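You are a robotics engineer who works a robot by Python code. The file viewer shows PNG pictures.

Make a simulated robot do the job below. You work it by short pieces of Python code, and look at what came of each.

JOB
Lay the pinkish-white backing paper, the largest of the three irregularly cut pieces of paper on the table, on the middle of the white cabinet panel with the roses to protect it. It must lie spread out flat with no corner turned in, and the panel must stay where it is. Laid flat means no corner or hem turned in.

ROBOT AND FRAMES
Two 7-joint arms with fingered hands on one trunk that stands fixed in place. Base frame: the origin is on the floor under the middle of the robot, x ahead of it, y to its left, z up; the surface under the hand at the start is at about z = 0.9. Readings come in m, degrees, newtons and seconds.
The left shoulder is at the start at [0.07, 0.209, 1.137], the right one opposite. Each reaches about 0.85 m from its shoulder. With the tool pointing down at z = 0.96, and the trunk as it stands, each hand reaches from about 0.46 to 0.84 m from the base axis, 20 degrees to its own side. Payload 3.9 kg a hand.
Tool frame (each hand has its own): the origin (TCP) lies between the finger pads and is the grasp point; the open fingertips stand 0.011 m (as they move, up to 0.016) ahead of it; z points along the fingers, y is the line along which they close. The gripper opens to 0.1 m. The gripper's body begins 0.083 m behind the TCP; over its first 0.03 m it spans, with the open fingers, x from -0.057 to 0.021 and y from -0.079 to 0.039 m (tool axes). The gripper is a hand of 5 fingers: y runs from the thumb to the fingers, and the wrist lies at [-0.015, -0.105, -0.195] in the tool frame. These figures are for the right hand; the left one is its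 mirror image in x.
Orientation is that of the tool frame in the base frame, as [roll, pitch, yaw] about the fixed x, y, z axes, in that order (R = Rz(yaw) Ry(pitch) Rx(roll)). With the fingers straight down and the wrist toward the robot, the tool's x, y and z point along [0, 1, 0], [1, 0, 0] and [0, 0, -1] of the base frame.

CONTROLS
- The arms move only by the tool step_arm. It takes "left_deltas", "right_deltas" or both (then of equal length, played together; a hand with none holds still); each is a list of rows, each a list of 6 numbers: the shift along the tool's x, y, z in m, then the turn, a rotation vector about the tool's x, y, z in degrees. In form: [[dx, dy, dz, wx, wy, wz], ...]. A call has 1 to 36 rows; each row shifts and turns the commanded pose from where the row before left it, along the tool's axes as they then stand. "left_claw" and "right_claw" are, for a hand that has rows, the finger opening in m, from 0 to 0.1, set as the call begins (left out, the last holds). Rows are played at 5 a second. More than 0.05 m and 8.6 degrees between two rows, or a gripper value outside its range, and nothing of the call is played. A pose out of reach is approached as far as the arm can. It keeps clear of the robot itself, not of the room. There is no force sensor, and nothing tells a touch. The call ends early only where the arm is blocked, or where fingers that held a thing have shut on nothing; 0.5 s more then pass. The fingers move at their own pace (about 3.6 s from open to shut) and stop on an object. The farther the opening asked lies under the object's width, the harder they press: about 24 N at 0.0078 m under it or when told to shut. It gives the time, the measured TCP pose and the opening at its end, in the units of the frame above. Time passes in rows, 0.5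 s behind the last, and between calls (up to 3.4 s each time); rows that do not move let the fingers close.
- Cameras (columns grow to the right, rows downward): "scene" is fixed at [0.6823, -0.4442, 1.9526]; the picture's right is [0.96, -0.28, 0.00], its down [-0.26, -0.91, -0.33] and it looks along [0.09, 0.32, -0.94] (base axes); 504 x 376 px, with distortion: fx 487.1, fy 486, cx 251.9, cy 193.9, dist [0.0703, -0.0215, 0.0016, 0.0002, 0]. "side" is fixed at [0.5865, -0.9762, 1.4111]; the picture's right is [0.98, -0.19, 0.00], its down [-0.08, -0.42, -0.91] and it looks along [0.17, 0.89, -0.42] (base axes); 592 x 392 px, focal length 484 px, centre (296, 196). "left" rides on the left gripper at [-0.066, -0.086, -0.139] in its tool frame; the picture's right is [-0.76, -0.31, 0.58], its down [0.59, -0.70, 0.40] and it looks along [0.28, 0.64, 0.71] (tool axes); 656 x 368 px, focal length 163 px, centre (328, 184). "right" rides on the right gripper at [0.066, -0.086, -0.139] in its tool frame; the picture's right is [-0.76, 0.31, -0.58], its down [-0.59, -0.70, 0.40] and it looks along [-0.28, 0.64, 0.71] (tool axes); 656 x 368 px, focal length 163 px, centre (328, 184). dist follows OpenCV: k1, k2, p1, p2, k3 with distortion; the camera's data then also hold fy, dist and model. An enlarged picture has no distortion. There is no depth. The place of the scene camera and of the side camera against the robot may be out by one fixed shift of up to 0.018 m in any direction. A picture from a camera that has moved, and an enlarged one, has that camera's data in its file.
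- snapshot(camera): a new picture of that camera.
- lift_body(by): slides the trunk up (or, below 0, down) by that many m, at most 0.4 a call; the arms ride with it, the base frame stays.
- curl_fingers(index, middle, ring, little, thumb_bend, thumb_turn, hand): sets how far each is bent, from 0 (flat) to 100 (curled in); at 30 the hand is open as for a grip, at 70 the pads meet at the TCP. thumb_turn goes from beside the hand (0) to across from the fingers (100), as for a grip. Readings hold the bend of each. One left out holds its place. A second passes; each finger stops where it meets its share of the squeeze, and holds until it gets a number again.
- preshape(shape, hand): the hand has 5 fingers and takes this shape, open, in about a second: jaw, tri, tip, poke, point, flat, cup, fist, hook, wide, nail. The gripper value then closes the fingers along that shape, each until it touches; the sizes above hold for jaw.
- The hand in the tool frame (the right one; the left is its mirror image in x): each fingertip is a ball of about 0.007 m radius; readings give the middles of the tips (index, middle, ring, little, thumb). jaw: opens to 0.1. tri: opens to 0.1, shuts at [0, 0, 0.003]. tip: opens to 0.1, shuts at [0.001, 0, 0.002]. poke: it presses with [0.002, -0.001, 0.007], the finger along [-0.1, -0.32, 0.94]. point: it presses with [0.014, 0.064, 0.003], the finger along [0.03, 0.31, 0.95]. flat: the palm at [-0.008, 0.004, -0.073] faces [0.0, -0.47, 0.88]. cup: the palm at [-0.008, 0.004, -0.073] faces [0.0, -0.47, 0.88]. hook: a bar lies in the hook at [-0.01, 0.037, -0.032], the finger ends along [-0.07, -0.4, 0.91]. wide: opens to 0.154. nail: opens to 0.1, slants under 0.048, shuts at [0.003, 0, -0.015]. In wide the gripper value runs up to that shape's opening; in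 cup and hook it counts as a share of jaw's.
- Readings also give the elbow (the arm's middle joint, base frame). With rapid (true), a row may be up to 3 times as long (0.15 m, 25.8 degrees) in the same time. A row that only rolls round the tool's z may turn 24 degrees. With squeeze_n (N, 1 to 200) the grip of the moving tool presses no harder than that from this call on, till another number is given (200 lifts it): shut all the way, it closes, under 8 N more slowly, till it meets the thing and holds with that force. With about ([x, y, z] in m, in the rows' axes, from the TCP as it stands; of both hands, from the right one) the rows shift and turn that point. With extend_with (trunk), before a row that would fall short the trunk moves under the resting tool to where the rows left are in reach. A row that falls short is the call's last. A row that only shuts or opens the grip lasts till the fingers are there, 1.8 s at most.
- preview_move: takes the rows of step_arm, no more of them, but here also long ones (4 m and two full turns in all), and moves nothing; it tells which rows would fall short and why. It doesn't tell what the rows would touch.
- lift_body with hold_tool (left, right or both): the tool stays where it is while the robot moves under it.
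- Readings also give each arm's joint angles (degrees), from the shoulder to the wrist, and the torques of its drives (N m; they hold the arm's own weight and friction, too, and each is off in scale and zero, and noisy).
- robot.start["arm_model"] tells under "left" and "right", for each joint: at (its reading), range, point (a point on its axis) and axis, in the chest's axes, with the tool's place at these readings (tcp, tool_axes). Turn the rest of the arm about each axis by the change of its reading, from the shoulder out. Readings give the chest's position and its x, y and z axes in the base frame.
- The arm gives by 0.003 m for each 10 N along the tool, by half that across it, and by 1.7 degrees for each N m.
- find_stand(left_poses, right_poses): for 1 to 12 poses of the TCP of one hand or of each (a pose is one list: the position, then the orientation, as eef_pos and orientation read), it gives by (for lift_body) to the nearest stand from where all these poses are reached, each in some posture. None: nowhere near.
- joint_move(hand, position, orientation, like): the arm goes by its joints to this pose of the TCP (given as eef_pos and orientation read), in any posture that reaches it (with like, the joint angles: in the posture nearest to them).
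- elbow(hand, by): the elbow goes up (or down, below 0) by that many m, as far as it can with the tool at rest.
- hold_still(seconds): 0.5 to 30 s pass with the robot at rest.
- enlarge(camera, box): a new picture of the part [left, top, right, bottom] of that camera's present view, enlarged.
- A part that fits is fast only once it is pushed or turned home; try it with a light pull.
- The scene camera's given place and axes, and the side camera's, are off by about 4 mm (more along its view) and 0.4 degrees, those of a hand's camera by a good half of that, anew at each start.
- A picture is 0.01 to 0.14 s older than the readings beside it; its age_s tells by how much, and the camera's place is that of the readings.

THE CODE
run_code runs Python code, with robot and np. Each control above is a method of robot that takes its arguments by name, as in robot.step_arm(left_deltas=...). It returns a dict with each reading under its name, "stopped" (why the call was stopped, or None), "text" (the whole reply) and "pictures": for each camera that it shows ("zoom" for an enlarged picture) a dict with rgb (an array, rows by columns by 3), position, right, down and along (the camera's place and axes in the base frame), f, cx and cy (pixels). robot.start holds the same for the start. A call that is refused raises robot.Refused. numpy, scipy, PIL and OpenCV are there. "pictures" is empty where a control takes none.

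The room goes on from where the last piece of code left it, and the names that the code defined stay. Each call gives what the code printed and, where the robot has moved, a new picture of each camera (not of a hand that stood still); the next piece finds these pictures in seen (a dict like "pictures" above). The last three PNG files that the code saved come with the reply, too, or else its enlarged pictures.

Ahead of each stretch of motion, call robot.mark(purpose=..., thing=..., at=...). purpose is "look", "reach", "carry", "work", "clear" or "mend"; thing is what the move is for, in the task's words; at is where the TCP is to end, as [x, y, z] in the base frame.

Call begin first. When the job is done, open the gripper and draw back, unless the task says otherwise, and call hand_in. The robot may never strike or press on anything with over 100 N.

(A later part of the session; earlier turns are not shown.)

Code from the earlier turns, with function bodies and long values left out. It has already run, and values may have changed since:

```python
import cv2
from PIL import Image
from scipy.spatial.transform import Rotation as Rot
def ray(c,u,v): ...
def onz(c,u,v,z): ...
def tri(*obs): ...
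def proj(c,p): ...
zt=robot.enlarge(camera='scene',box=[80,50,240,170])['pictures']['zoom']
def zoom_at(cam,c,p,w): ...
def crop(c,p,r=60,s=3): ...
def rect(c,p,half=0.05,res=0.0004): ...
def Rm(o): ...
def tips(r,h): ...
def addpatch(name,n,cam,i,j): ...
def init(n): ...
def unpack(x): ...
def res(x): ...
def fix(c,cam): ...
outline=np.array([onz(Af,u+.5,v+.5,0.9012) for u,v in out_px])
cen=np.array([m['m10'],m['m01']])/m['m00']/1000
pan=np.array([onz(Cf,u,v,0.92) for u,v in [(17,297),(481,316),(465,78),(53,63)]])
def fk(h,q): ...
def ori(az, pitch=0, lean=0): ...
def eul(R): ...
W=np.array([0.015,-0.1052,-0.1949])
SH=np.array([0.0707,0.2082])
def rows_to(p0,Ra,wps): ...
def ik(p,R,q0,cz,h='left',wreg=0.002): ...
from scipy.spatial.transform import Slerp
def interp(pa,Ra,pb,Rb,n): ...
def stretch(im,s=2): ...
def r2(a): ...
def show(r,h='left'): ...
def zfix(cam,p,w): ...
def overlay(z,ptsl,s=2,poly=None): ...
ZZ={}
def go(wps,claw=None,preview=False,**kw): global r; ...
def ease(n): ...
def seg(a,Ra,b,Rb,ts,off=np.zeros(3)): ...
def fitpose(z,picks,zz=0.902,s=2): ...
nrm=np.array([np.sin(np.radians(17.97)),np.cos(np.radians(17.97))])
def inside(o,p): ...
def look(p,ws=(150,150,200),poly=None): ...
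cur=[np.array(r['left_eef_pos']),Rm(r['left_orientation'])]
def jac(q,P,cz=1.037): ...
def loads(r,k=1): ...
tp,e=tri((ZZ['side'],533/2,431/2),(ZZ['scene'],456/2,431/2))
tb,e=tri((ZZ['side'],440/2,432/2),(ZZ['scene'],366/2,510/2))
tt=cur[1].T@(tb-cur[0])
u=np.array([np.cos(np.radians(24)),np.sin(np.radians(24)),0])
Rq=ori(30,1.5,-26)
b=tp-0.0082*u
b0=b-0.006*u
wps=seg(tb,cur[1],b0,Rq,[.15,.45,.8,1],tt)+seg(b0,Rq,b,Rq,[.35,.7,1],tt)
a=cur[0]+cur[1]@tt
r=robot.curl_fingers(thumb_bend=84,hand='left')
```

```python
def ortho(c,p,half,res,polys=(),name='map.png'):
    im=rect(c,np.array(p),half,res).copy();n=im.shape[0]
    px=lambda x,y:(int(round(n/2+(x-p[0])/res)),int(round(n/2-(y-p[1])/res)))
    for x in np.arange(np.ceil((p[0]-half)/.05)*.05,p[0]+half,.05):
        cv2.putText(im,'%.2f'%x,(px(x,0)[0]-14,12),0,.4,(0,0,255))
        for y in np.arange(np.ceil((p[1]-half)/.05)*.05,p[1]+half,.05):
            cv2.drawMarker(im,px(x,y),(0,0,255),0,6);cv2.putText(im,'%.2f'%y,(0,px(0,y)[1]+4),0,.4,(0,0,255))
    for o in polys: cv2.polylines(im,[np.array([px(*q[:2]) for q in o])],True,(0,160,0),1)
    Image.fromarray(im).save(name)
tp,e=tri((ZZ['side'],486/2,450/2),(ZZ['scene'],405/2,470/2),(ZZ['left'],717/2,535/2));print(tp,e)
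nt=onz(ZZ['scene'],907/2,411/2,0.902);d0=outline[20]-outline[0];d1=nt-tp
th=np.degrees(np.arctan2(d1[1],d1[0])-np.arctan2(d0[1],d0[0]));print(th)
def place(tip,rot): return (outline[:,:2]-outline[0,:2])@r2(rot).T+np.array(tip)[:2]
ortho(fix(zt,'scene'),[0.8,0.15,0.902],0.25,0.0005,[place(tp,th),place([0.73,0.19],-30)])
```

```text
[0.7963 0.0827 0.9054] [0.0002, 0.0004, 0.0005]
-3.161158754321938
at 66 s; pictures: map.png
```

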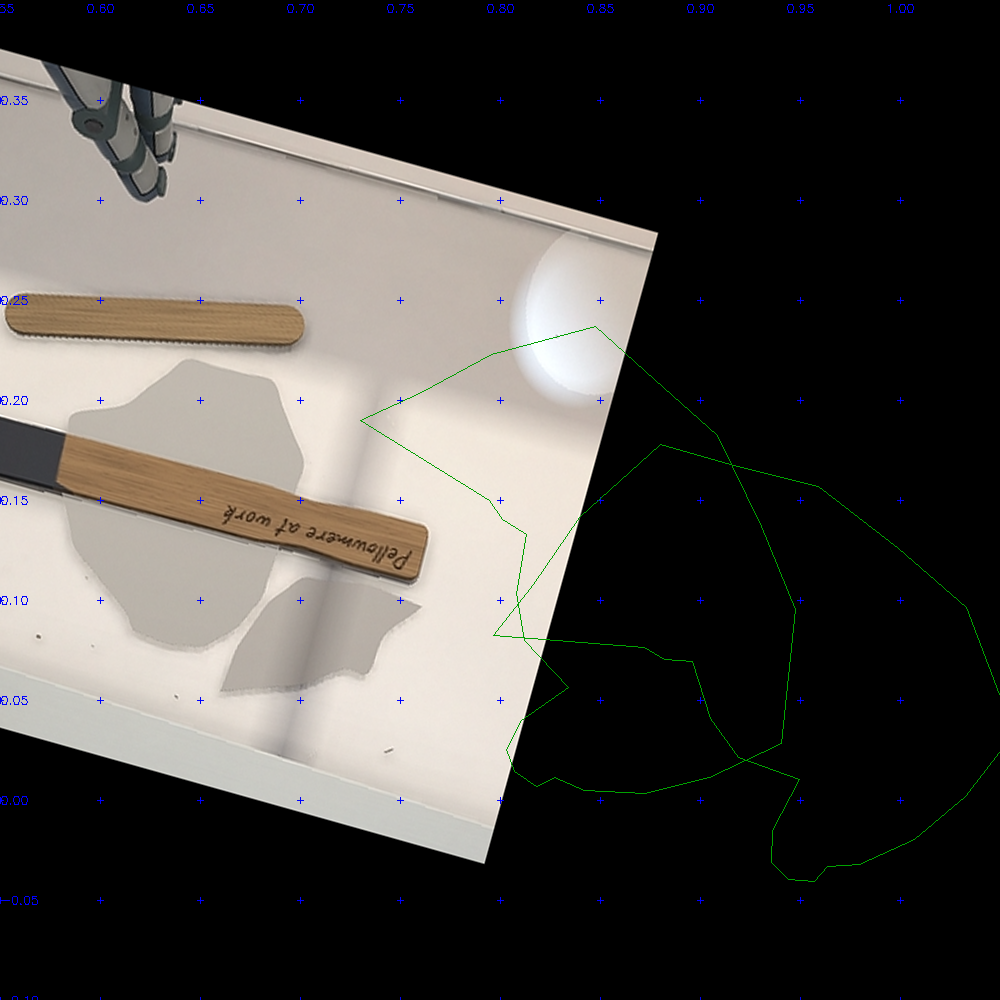

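```python
def simdrag(tip,rot,path,c=0.11):
    g=(np.array(path[0])-tip[:2])@r2(rot);cl=cen-outline[0,:2];res=[]
    for a_,b_ in zip(path[:-1],path[1:]):
        rv=r2(rot)@(cl-g);d=np.array(b_)-a_
        rot-=np.degrees((rv[0]*d[1]-rv[1]*d[0])/(rv@rv+c*c));res.append((np.array(b_)-r2(rot)@g,rot))
    return res
print(simdrag(outline[0],0,np.linspace([0.938,0.1045],[0.767,0.054],40))[-1])
def bez(P,ts):
    from math import comb
    n=len(P)-1;return np.array([sum(comb(n,i)*t**i*(1-t)**(n-i)*np.array(P[i]) for i in range(n+1)) for t in ts])
CP=[[0.827,0.096],[0.823,0.15],[0.805,0.185],[0.758,0.2]]
for c in(0.07,0.11,0.15):
    res=simdrag(tp,th,bez(CP,np.linspace(0,1,40)),c)
    print(res[-1],'spatula gap',min(-inside(place(*x),q) for x in res for q in([0.764,0.137],[0.761,0.112],[0.761,0.097])),'panel gap',min(((place(*x)-pan[3,:2])@nrm).min() for x in res))
```

```text
(array([0.75  , 0.0368]), np.float64(11.689441500692693))
(array([0.7245, 0.1992]), np.float64(-25.087809739358782)) spatula gap 20.169442511106194 panel gap 0.031036633886022624
(array([0.7247, 0.1968]), np.float64(-20.970785861576697)) spatula gap 19.575653546914154 panel gap 0.032089293667731306
(array([0.725 , 0.1945]), np.float64(-17.023790835840035)) spatula gap 19.145068682518698 panel gap 0.03287773184197912
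at 66 s; pictures: none, as the robot has not moved
```

```python
ti=np.array([-0.0062,0.0355,0.0039]);CP[-1]=[0.756,0.197]
Ra_=ori(22,-5,-22);Rb_=ori(0,-5,0)
robot.mark(purpose='mend',thing='pinkish-white backing paper (slide its corner within upright reach)',at=[float(v) for v in np.array([0.756,0.197,0.906])-Rb_@ti])
a=cur[0]+cur[1]@ti
wps=seg(a,cur[1],[0.827,0.096,0.917],Ra_,ease(5),ti);
for k in range(4): wps[k]=(wps[k][0]+[0,0,0.004],wps[k][1])
wps+=seg([0.827,0.096,0.917],Ra_,np.array([0.827,0.096,0.9045]),Ra_,[.5,.9,1,1],ti)
ts=ease(14);sl=Slerp([0,1],Rot.from_matrix([Ra_,Rb_]))
for t,q in zip(ts,bez(CP,ts)):
    R=sl(t).as_matrix();wps.append((np.array([q[0],q[1],0.9045])-R@ti,R))
go(wps)
look([0.80,0.15,0.91],(170,170,0))
```

```text
cmd [0.721  0.2032 0.9115] [-175.    0.   90.]
t 71.4 stopped None
eef_pos [0.721, 0.2019, 0.9138]
orientation [-175.5, 0.4, 90.2]
opening 0.0489
bend [46.0, 0.0, 0.0, 0.0, 79.0, 22.0]
fingertips [[-0.0055, 0.038, 0.0037], [0.0107, 0.1025, -0.022], [0.0317, 0.0924, -0.0266], [0.0542, 0.0731, -0.0382], [-0.0611, 0.0176, -0.0232]]
joint angles [116.0, 29.7, 56.0, 61.7, -58.2, -64.1, 46.8]
joint torques [14.55, -1.7, 5.42, -3.21, -0.05, -0.15, -0.03]
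elbow [0.3117, 0.3293, 1.1347]
chest [-0.0009, 0.0005, 1.0351]
[[0.7586 0.1965 0.9072]
 [0.8249 0.2131 0.9276]
 [0.8151 0.2341 0.9328]
 [0.7967 0.2566 0.9458]
 [0.7406 0.141  0.936 ]]
at 71 s; pictures: scene, left, side, scene_o.png, side_o.png
```

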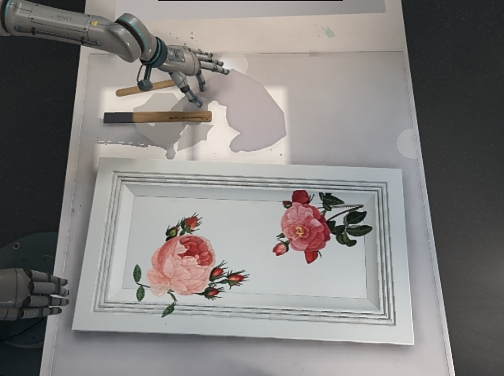

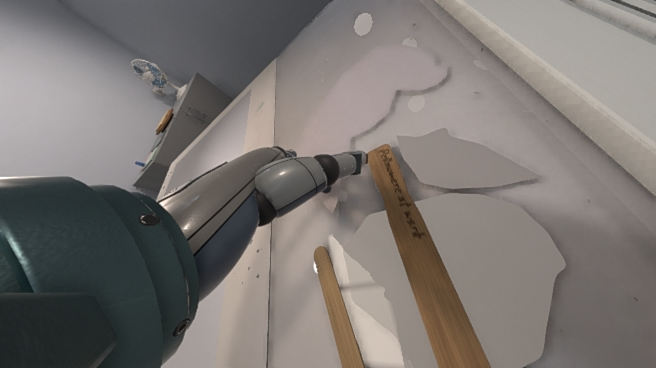

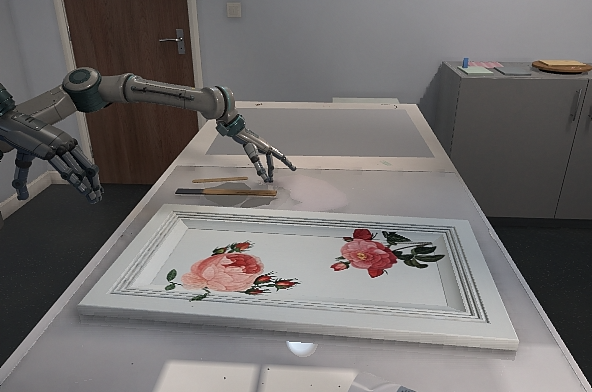

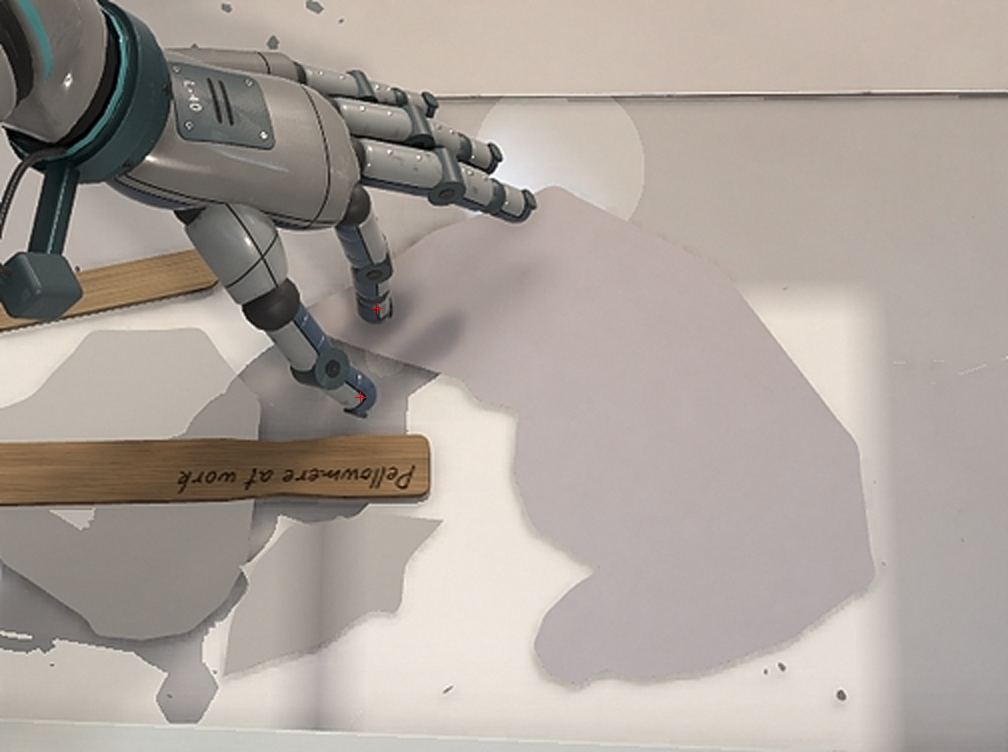

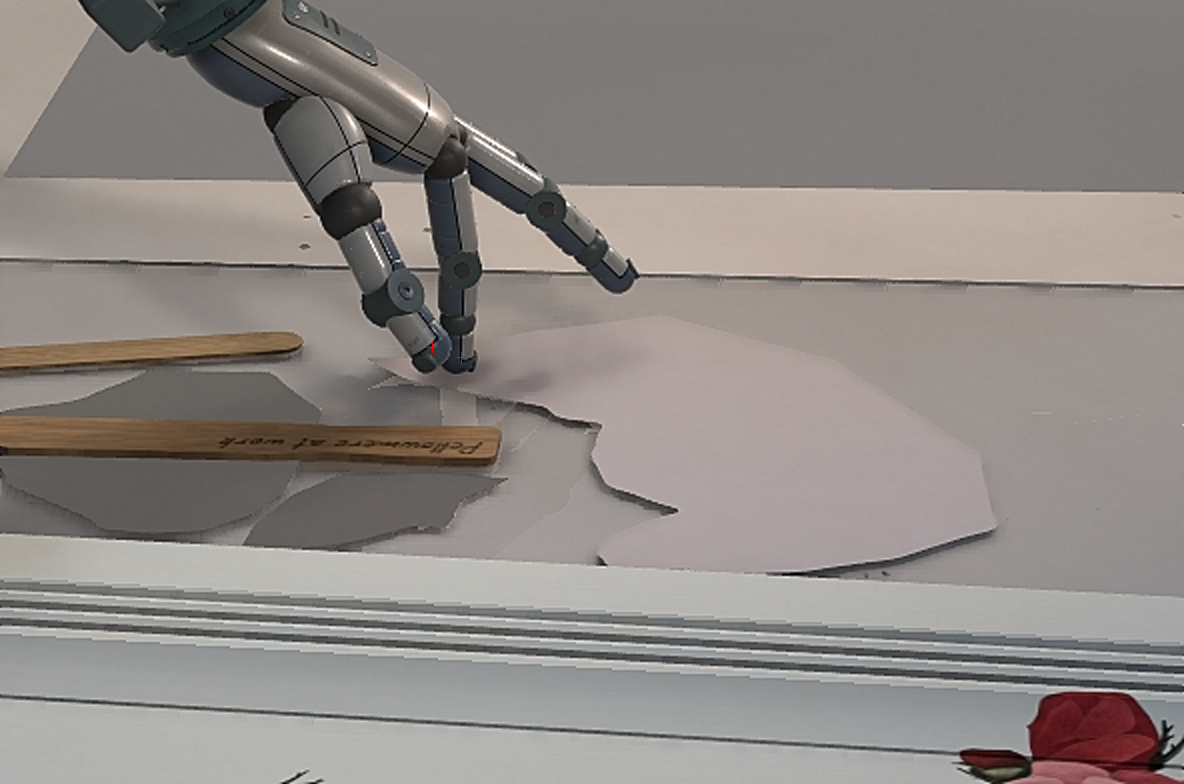

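```python
th,f=fitpose(ZZ['scene'],{3:(552,186),8:(875,582),17:(594,568),20:(516,412),7:(857,442)})
o5=np.c_[f(outline[:,:2]),np.full(len(outline),0.902)]
robot.mark(purpose='reach',thing='pinkish-white backing paper (edge grip on its raised corner)',at=[0.76,0.19,0.911])
wps=[(cur[0]+[0,0,d],cur[1]) for d in(0.005,0.014)]
wps+=seg(wps[-1][0]+[0,0,0.005],cur[1],[0.782,0.19,0.932],ori(-8,3,14),ease(6))
if go(wps):
    r=robot.preshape(shape='wide',hand='left');show(r)
    look([0.77,0.18,0.92],(150,150,260))
```

```text
rot -34.90234259695553 centroid [0.8452 0.1193] corner [0.7229 0.2013] resid 0.0020239900267409183
cmd [0.782 0.19  0.932] [176.9 -14.   82.7]
t 73.6 stopped None
eef_pos [0.7812, 0.1879, 0.9327]
orientation [176.7, -13.7, 83.0]
opening 0.0489
bend [47.0, 0.0, 0.0, 0.0, 83.0, 29.0]
fingertips [[-0.0055, 0.0364, 0.0043], [0.0107, 0.1025, -0.022], [0.0317, 0.0924, -0.0266], [0.0542, 0.0731, -0.0382], [-0.0611, 0.0176, -0.0232]]
joint angles [112.0, 17.0, 54.5, 45.7, -64.6, -59.0, 34.5]
joint torques [18.12, -0.54, 5.13, -4.58, -0.21, 0.4, 0.1]
elbow [0.3344, 0.2727, 1.1245]
chest [-0.0005, 0.0007, 1.0351]
[[0.8169 0.1787 0.9293]
 [0.882  0.1794 0.9623]
 [0.8741 0.1999 0.9712]
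 [0.8566 0.2216 0.9867]
 [0.7894 0.1213 0.9417]]
t 74.5 stopped None
eef_pos [0.781, 0.1876, 0.9324]
orientation [176.7, -13.7, 83.0]
opening 0.1422
bend [12.0, 11.0, 8.0, 0.0, 0.0, 94.0]
fingertips [[-0.0056, 0.0813, -0.0187], [0.0101, 0.0875, -0.0169], [0.0265, 0.0858, -0.0211], [0.0484, 0.0762, -0.0416], [-0.0021, -0.0812, -0.0076]]
joint angles [112.0, 17.0, 54.5, 45.8, -64.6, -59.0, 34.5]
joint torques [18.61, -0.16, 4.96, -4.97, -0.31, 0.48, 0.08]
elbow [0.3344, 0.2727, 1.1245]
chest [-0.0005, 0.0007, 1.0351]
[[0.8592 0.167  0.9538]
 [0.8673 0.1817 0.9561]
 [0.8672 0.1968 0.9639]
 [0.8585 0.2145 0.9885]
 [0.6998 0.1948 0.9347]]
at 75 s; pictures: scene, left, side, scene_o.png, side_o.png, left_o.png
```

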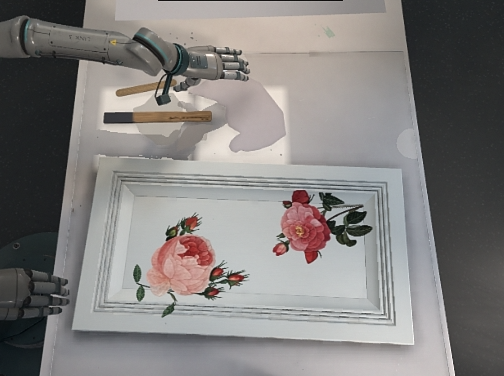

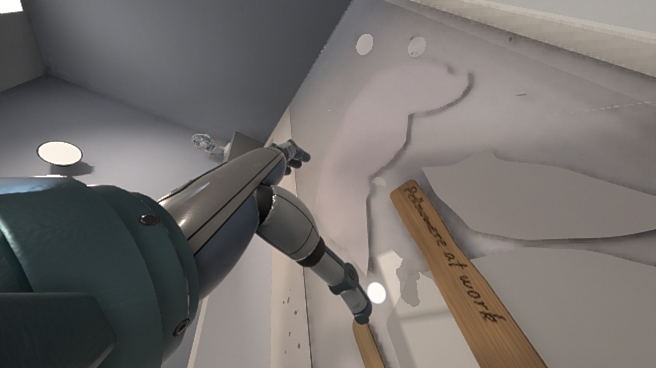

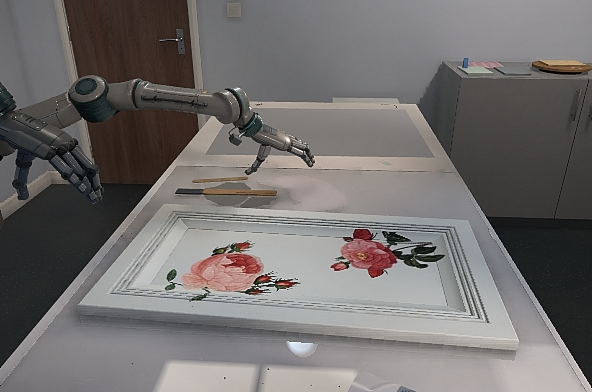

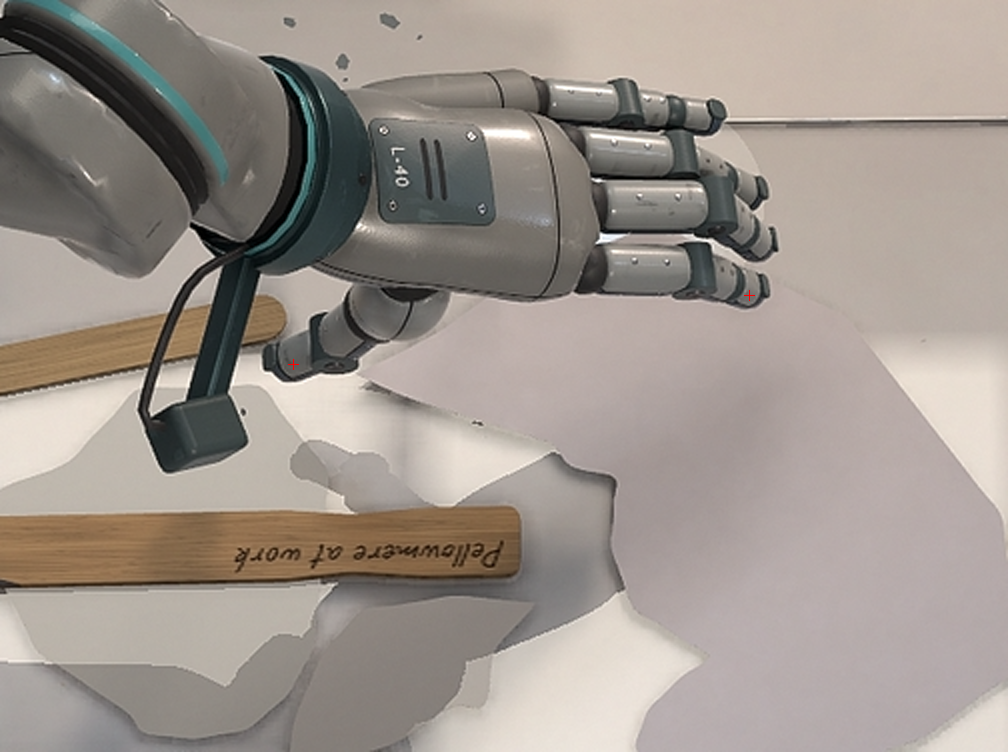

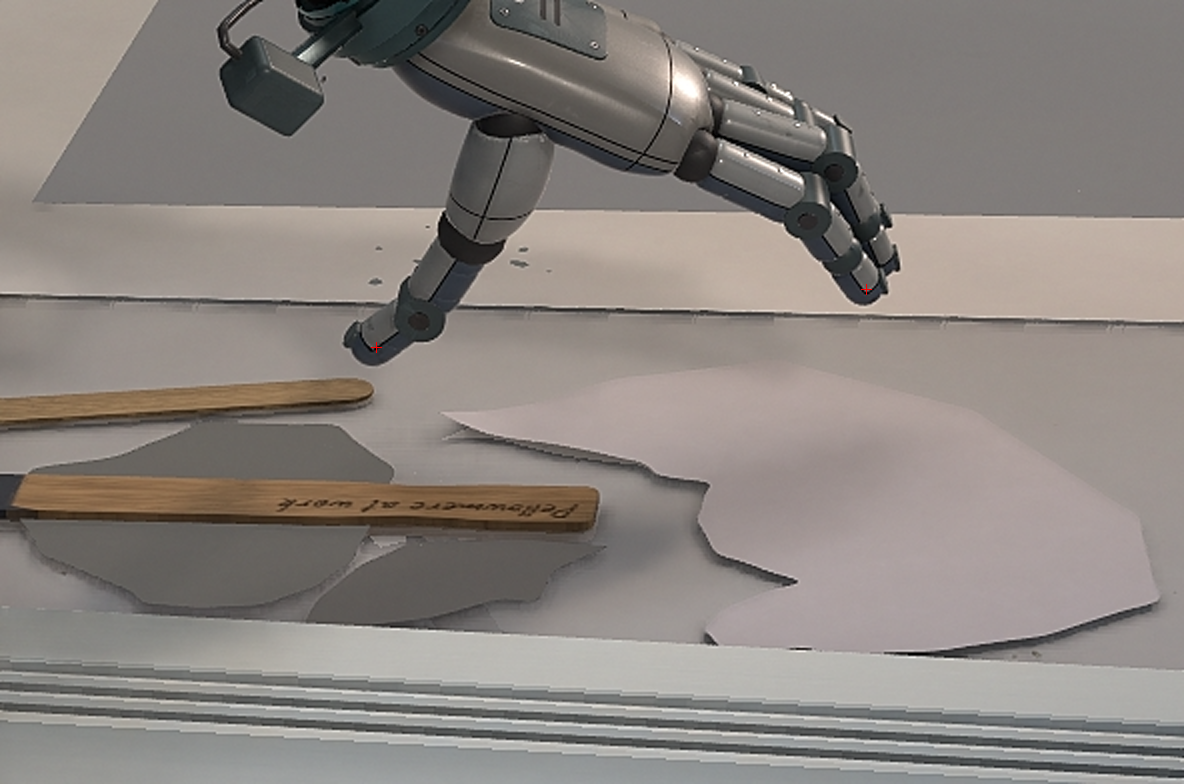

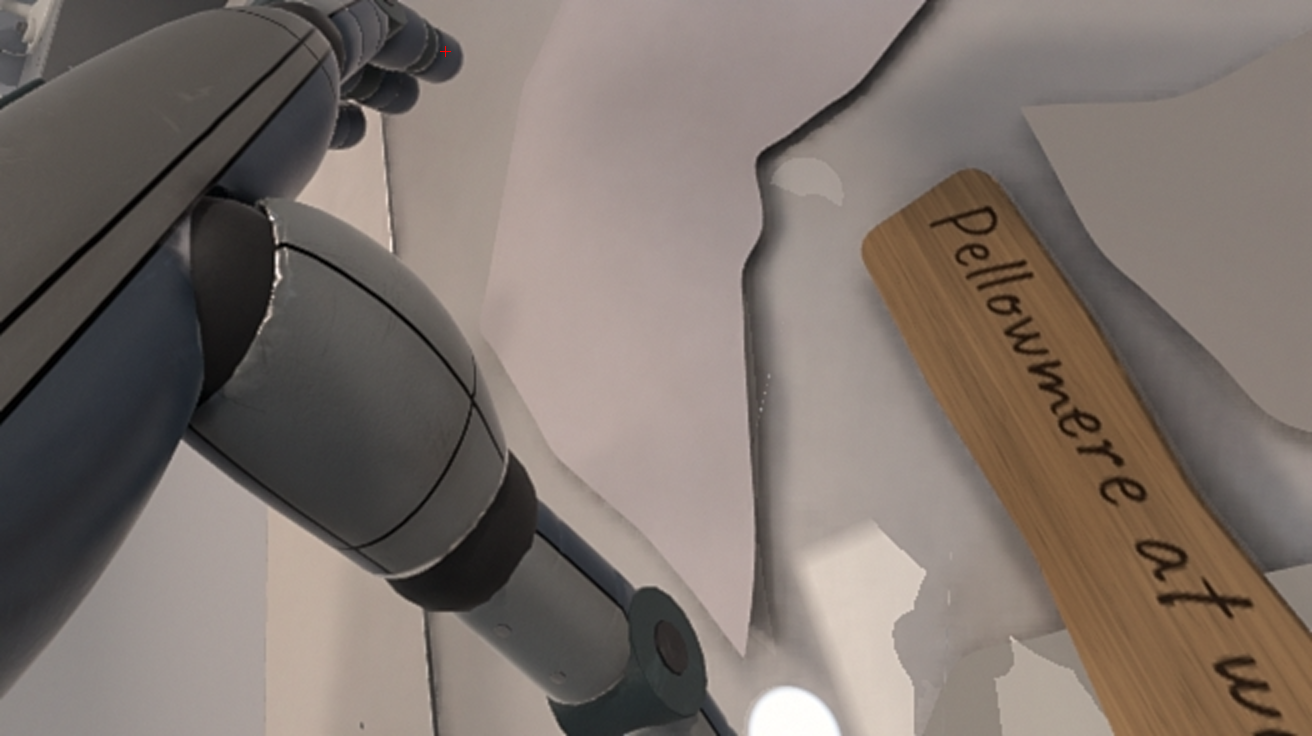

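```python
tp,e=tri((ZZ['side'],440/2,411/2),(ZZ['scene'],360/2,376/2),(ZZ['left'],743/2,657/2));print(tp,e)
u=np.array([np.cos(np.radians(-16)),np.sin(np.radians(-16)),0]);Rq=ori(-13,4,14)
tt=np.array([-0.001,-0.070,-0.001]);b=tp-0.017*u;b[2]=0.911
go(seg(cur[0],cur[1],b-Rq@tt,Rq,ease(7)),claw=0.126,squeeze_n=200)
look([0.745,0.195,0.915],(84,99,0))
```

```text
[0.7218 0.2015 0.9077] [0.0011, 0.0006, 0.0012]
cmd [0.7738 0.1916 0.9152] [175.9 -14.   78. ]
t 76.3 stopped None
eef_pos [0.7743, 0.1901, 0.9152]
orientation [175.8, -13.9, 77.9]
opening 0.126
bend [23.0, 23.0, 21.0, 14.0, 0.0, 100.0]
fingertips [[-0.0063, 0.0677, -0.0077], [0.0109, 0.0698, -0.0037], [0.027, 0.0694, -0.0072], [0.0436, 0.0649, -0.0299], [-0.0008, -0.0708, -0.0035]]
joint angles [112.2, 22.4, 55.6, 54.0, -69.5, -53.5, 31.8]
joint torques [18.61, -0.52, 6.08, -4.16, -0.38, 0.58, 0.03]
elbow [0.3308, 0.2955, 1.1281]
chest [0.0001, -0.0003, 1.0379]
[[0.8378 0.1671 0.926 ]
 [0.8439 0.1838 0.9264]
 [0.8463 0.1984 0.9336]
 [0.8426 0.2103 0.9592]
 [0.7049 0.2046 0.9134]]
at 76 s; pictures: scene, left, side, scene_o.png, side_o.png
```

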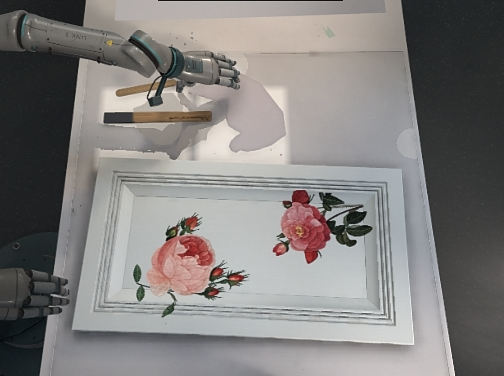

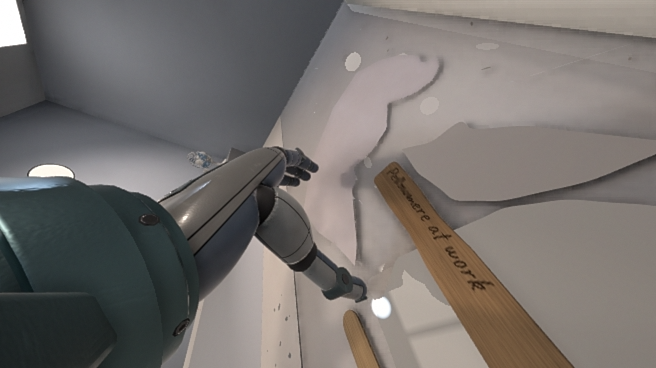

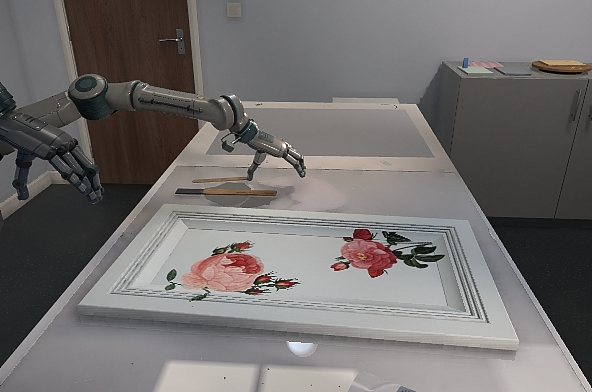

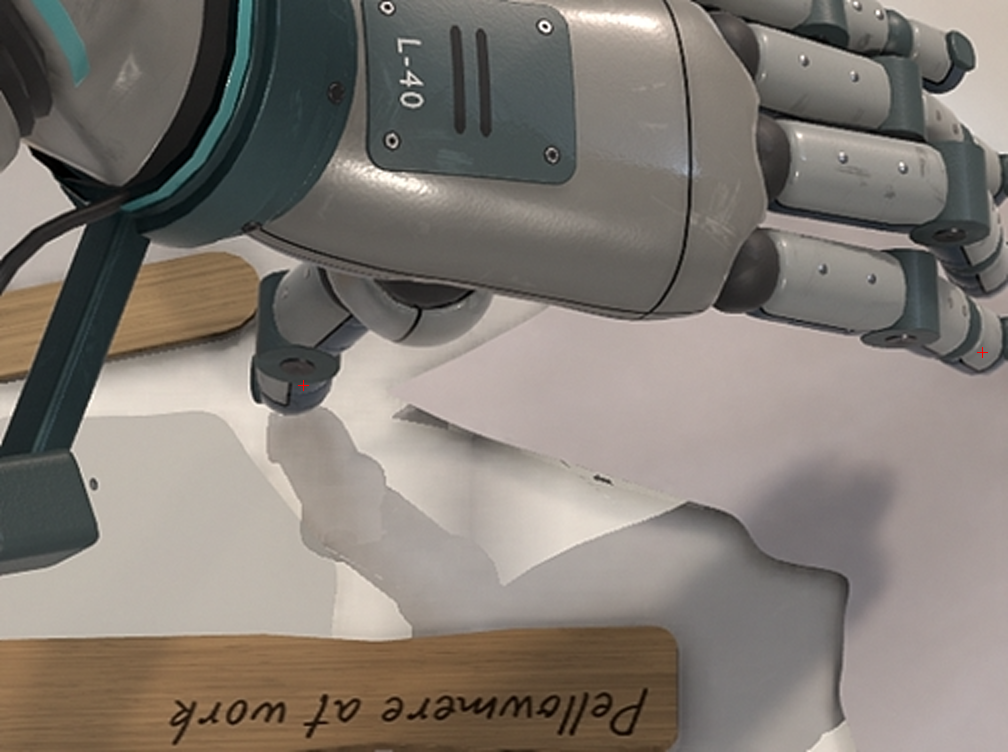

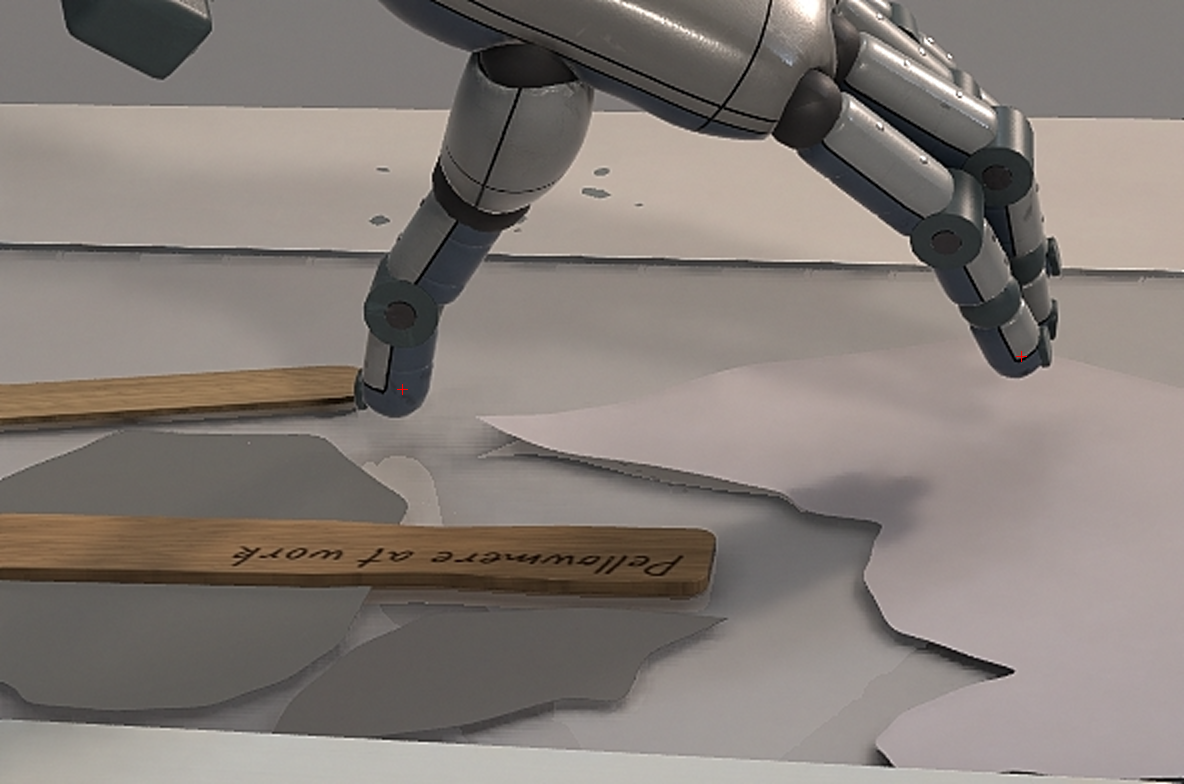

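```python
tp,e=tri((ZZ['side'],475/2,416/2),(ZZ['scene'],386/2,394/2));print(tp,e)
Rq=ori(-13,1.2,14)
tt=np.array([-0.002,-0.085,-0.0138]);b=tp-0.014*u;b[2]=0.911
go(seg(cur[0],cur[1],b-Rq@tt,Rq,[0.03,.12,.3,.55,.8,1]),claw=0.154)
look([0.745,0.195,0.915],(84,99,0))
```

```text
[0.7207 0.2022 0.9067] [0.0001, 0.0001]
cmd [0.7915 0.192  0.8999] [178.8 -14.   77.3]
t 77.9 stopped None
eef_pos [0.7891, 0.1919, 0.8986]
orientation [178.8, -13.9, 77.0]
opening 0.1535
bend [11.0, 13.0, 10.0, 0.0, 0.0, 100.0]
fingertips [[-0.0056, 0.0818, -0.0197], [0.0109, 0.084, -0.0171], [0.027, 0.0845, -0.0197], [0.0467, 0.076, -0.0417], [-0.0002, -0.085, -0.0145]]
joint angles [105.7, 15.9, 58.9, 39.2, -63.1, -57.6, 23.1]
joint torques [19.3, 0.24, 4.39, -3.8, -0.3, 0.64, 0.14]
elbow [0.3467, 0.2637, 1.0976]
chest [-0.0, -0.0002, 1.0379]
[[0.866  0.1633 0.918 ]
 [0.8719 0.179  0.9195]
 [0.8758 0.1935 0.9259]
 [0.8701 0.209  0.9518]
 [0.7053 0.2079 0.9109]]
at 78 s; pictures: scene, left, side, scene_o.png, side_o.png
```

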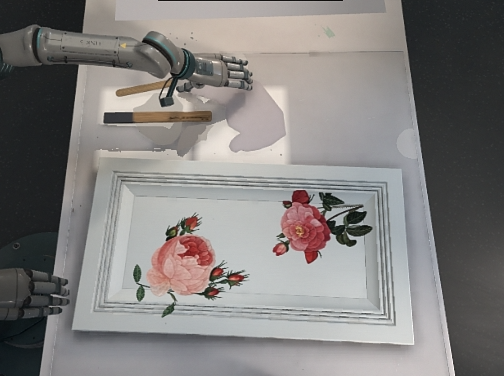

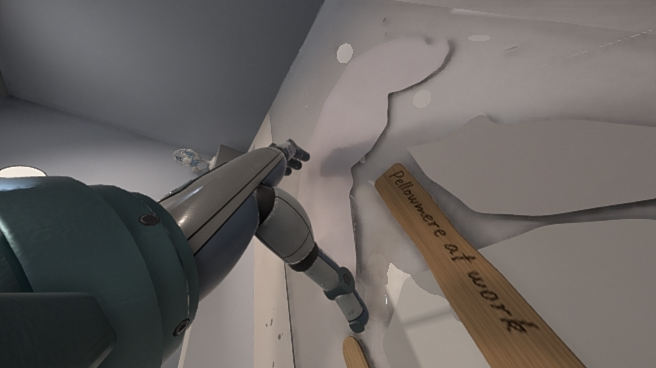

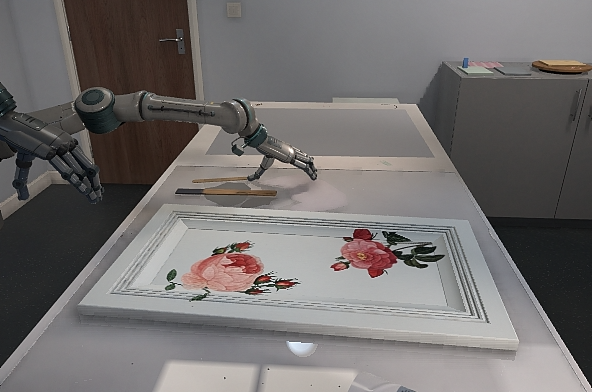

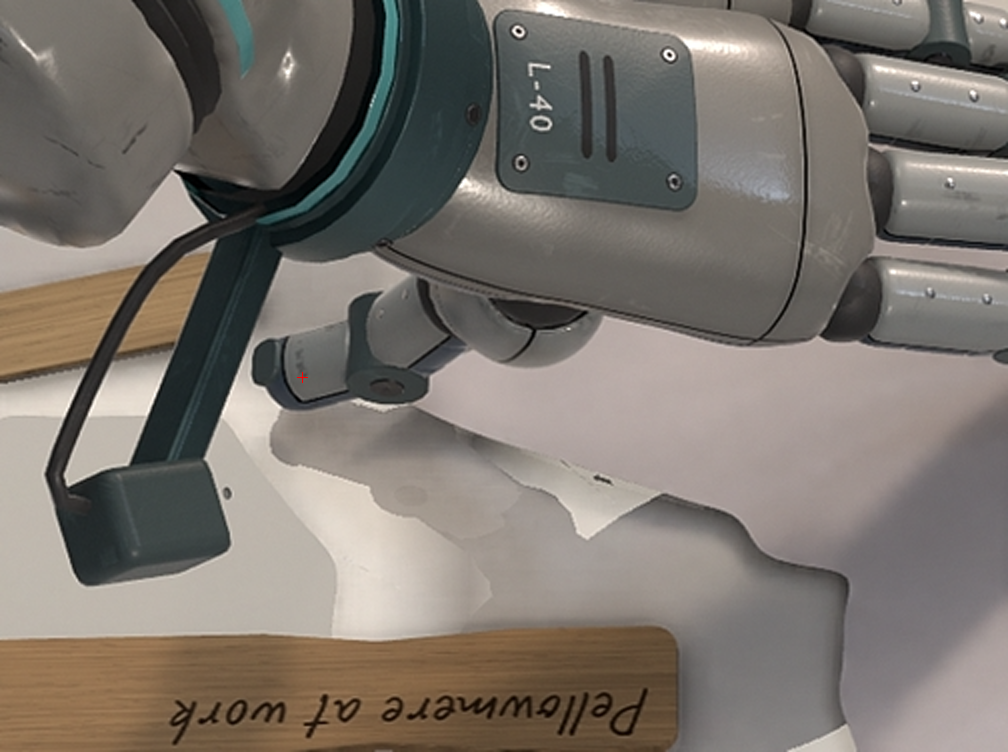

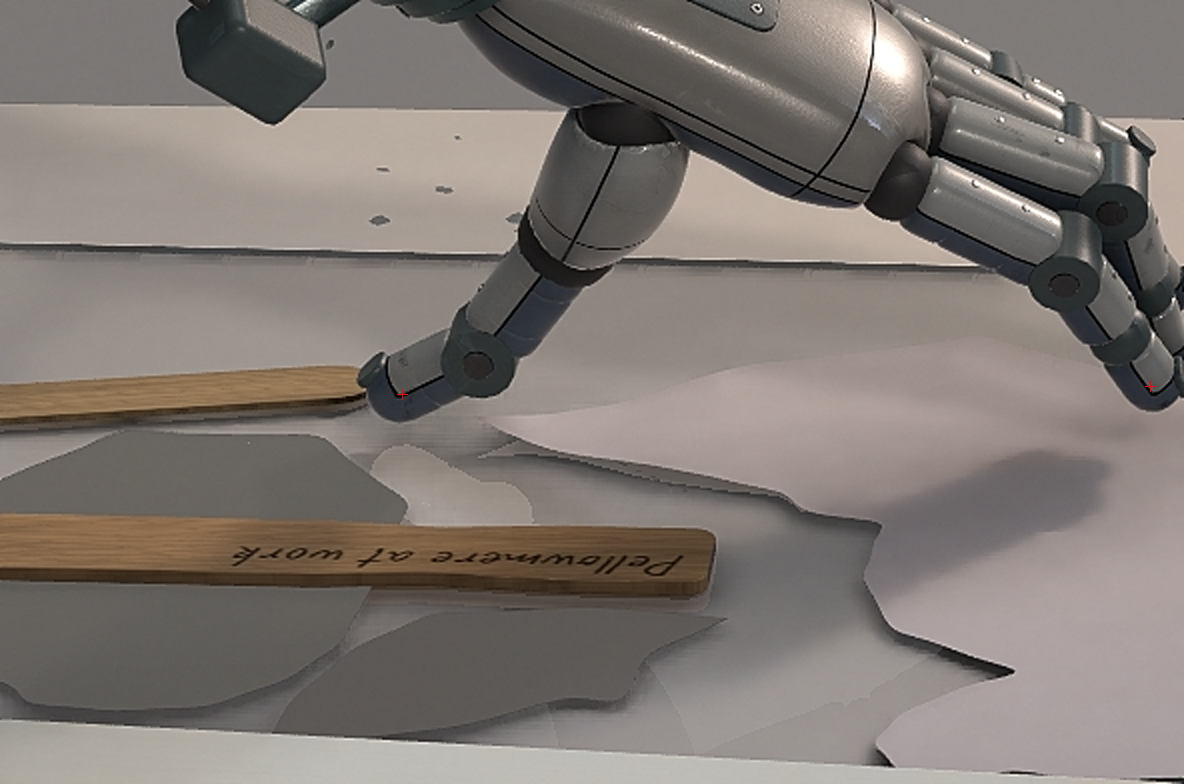

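```python
go(seg(cur[0],cur[1],cur[0]+[0.0003,-0.0008,0.0032],Rq,[.4,.8,1]),claw=0.139)
look([0.745,0.195,0.915],(84,99,200))
```

```text
cmd [0.7918 0.1912 0.9031] [178.8 -14.   77.3]
t 79.0 stopped None
eef_pos [0.7911, 0.1905, 0.9024]
orientation [178.7, -13.9, 77.2]
opening 0.1374
bend [17.0, 19.0, 16.0, 5.0, 0.0, 100.0]
fingertips [[-0.0065, 0.0752, -0.0126], [0.0111, 0.0751, -0.0091], [0.0268, 0.0765, -0.014], [0.0449, 0.0708, -0.0361], [0.0002, -0.0766, -0.0092]]
joint angles [105.6, 15.3, 59.1, 37.9, -62.6, -58.0, 22.6]
joint torques [19.27, 0.13, 4.43, -3.87, -0.22, 0.57, 0.08]
elbow [0.3466, 0.2605, 1.1008]
chest [-0.0001, -0.0002, 1.0379]
[[0.862  0.1644 0.9147]
 [0.8659 0.1819 0.9156]
 [0.8703 0.1953 0.9241]
 [0.867  0.2087 0.9498]
 [0.7159 0.206  0.9097]]
at 79 s; pictures: scene, left, side, scene_o.png, side_o.png, left_o.png
```

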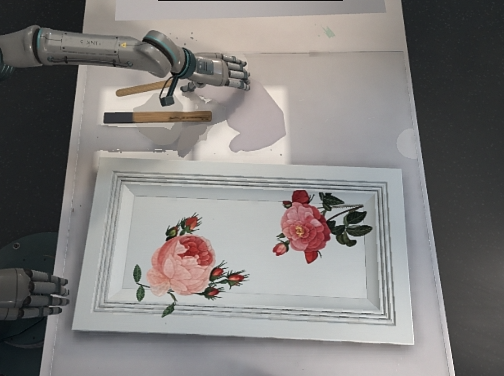

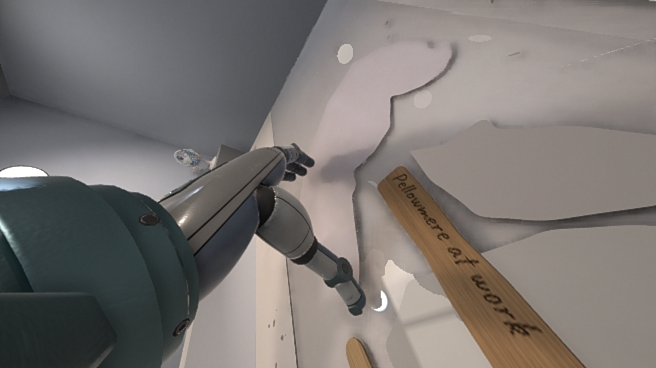

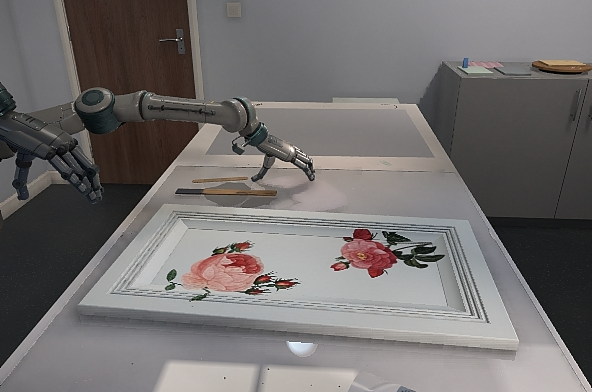

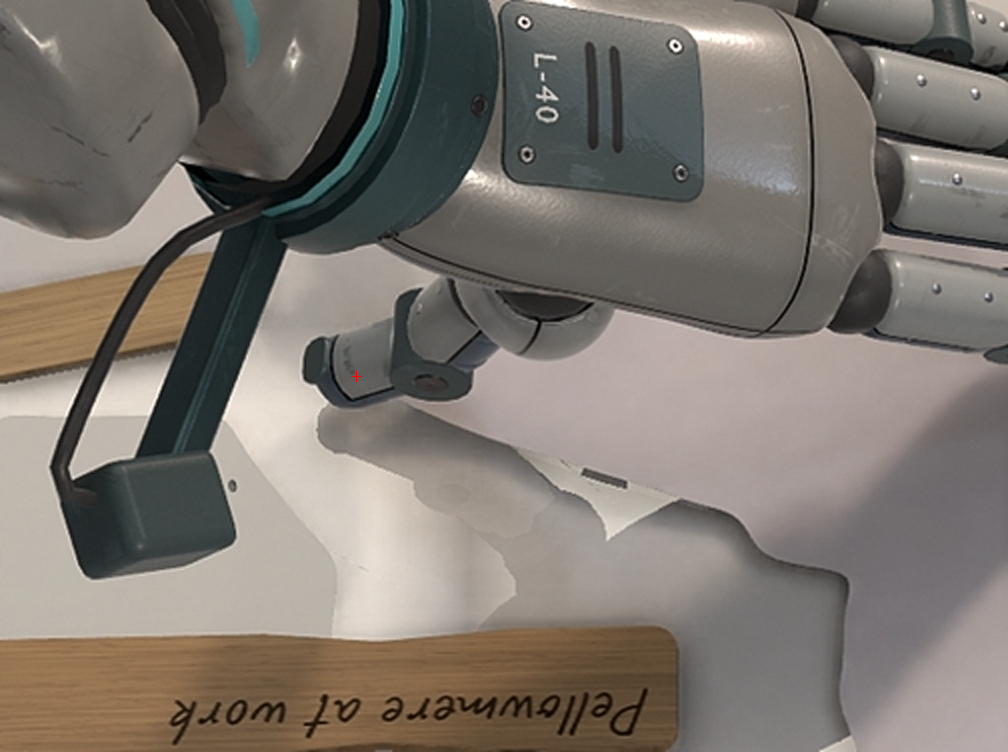

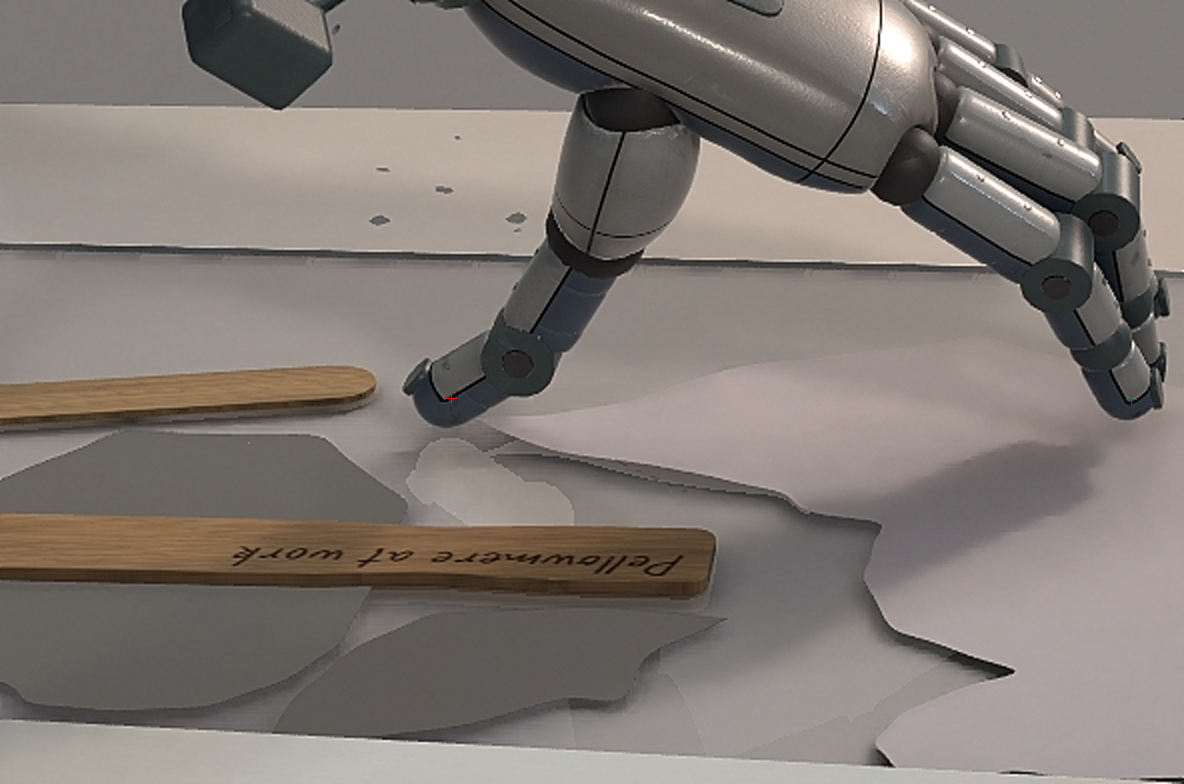

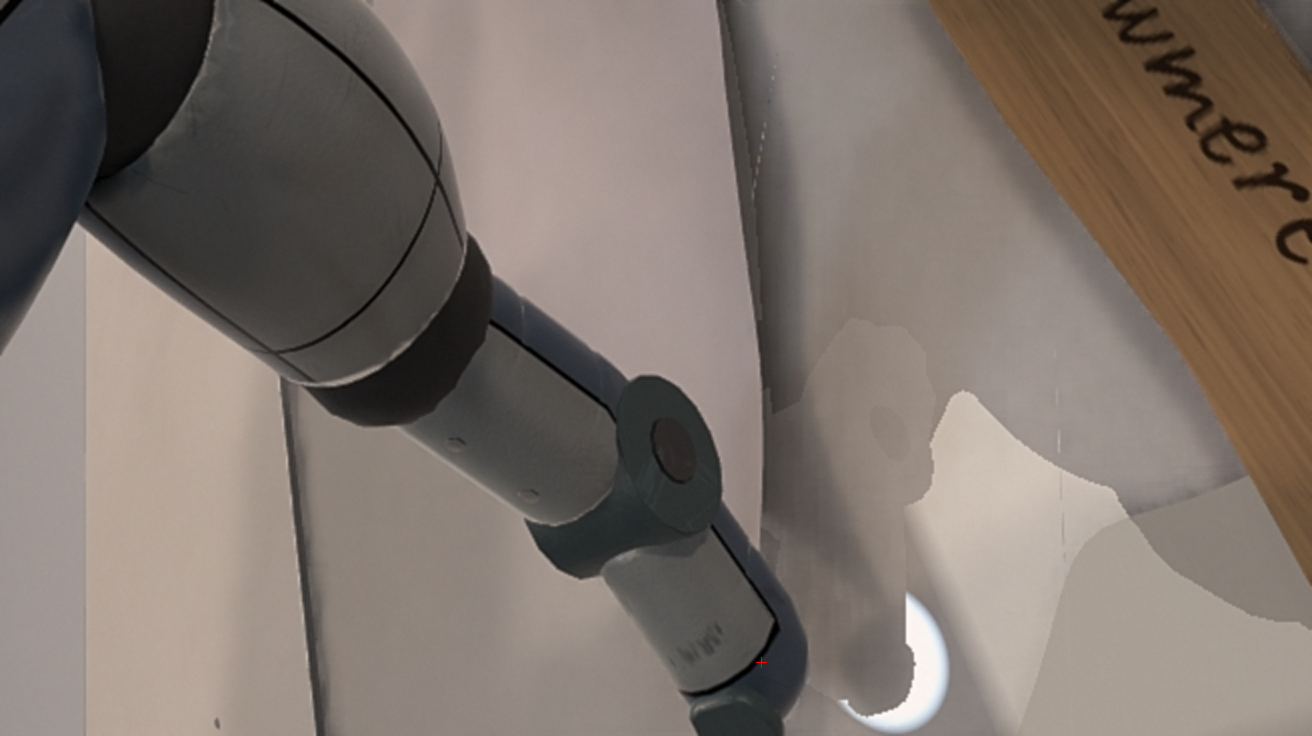

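```python
Rq=ori(-13,2.5,14)
go(seg(cur[0],cur[1],cur[0]+[0,-0.0005,0.0085],Rq,[.4,.8,1]),claw=0.12)
look([0.755,0.195,0.915],(84,99,200))
```

```text
cmd [0.7918 0.1907 0.9116] [177.4 -14.   77.6]
t 80.2 stopped None
eef_pos [0.7905, 0.1903, 0.9107]
orientation [177.5, -13.9, 77.5]
opening 0.1224
bend [26.0, 25.0, 25.0, 21.0, 0.0, 100.0]
fingertips [[-0.0059, 0.0651, -0.0061], [0.0106, 0.0668, -0.0018], [0.0271, 0.0649, -0.0035], [0.0434, 0.0607, -0.0248], [-0.0004, -0.0694, -0.0021]]
joint angles [107.3, 16.6, 58.2, 40.9, -63.6, -56.7, 24.2]
joint torques [18.74, -0.23, 4.93, -4.16, -0.19, 0.52, 0.09]
elbow [0.3453, 0.267, 1.1062]
chest [-0.0001, -0.0001, 1.0379]
[[0.852  0.1686 0.918 ]
 [0.8576 0.1848 0.9178]
 [0.859  0.2005 0.9234]
 [0.8563 0.2121 0.9477]
 [0.7227 0.2052 0.9097]]
at 80 s; pictures: scene, left, side, scene_o.png, side_o.png, left_o.png
```

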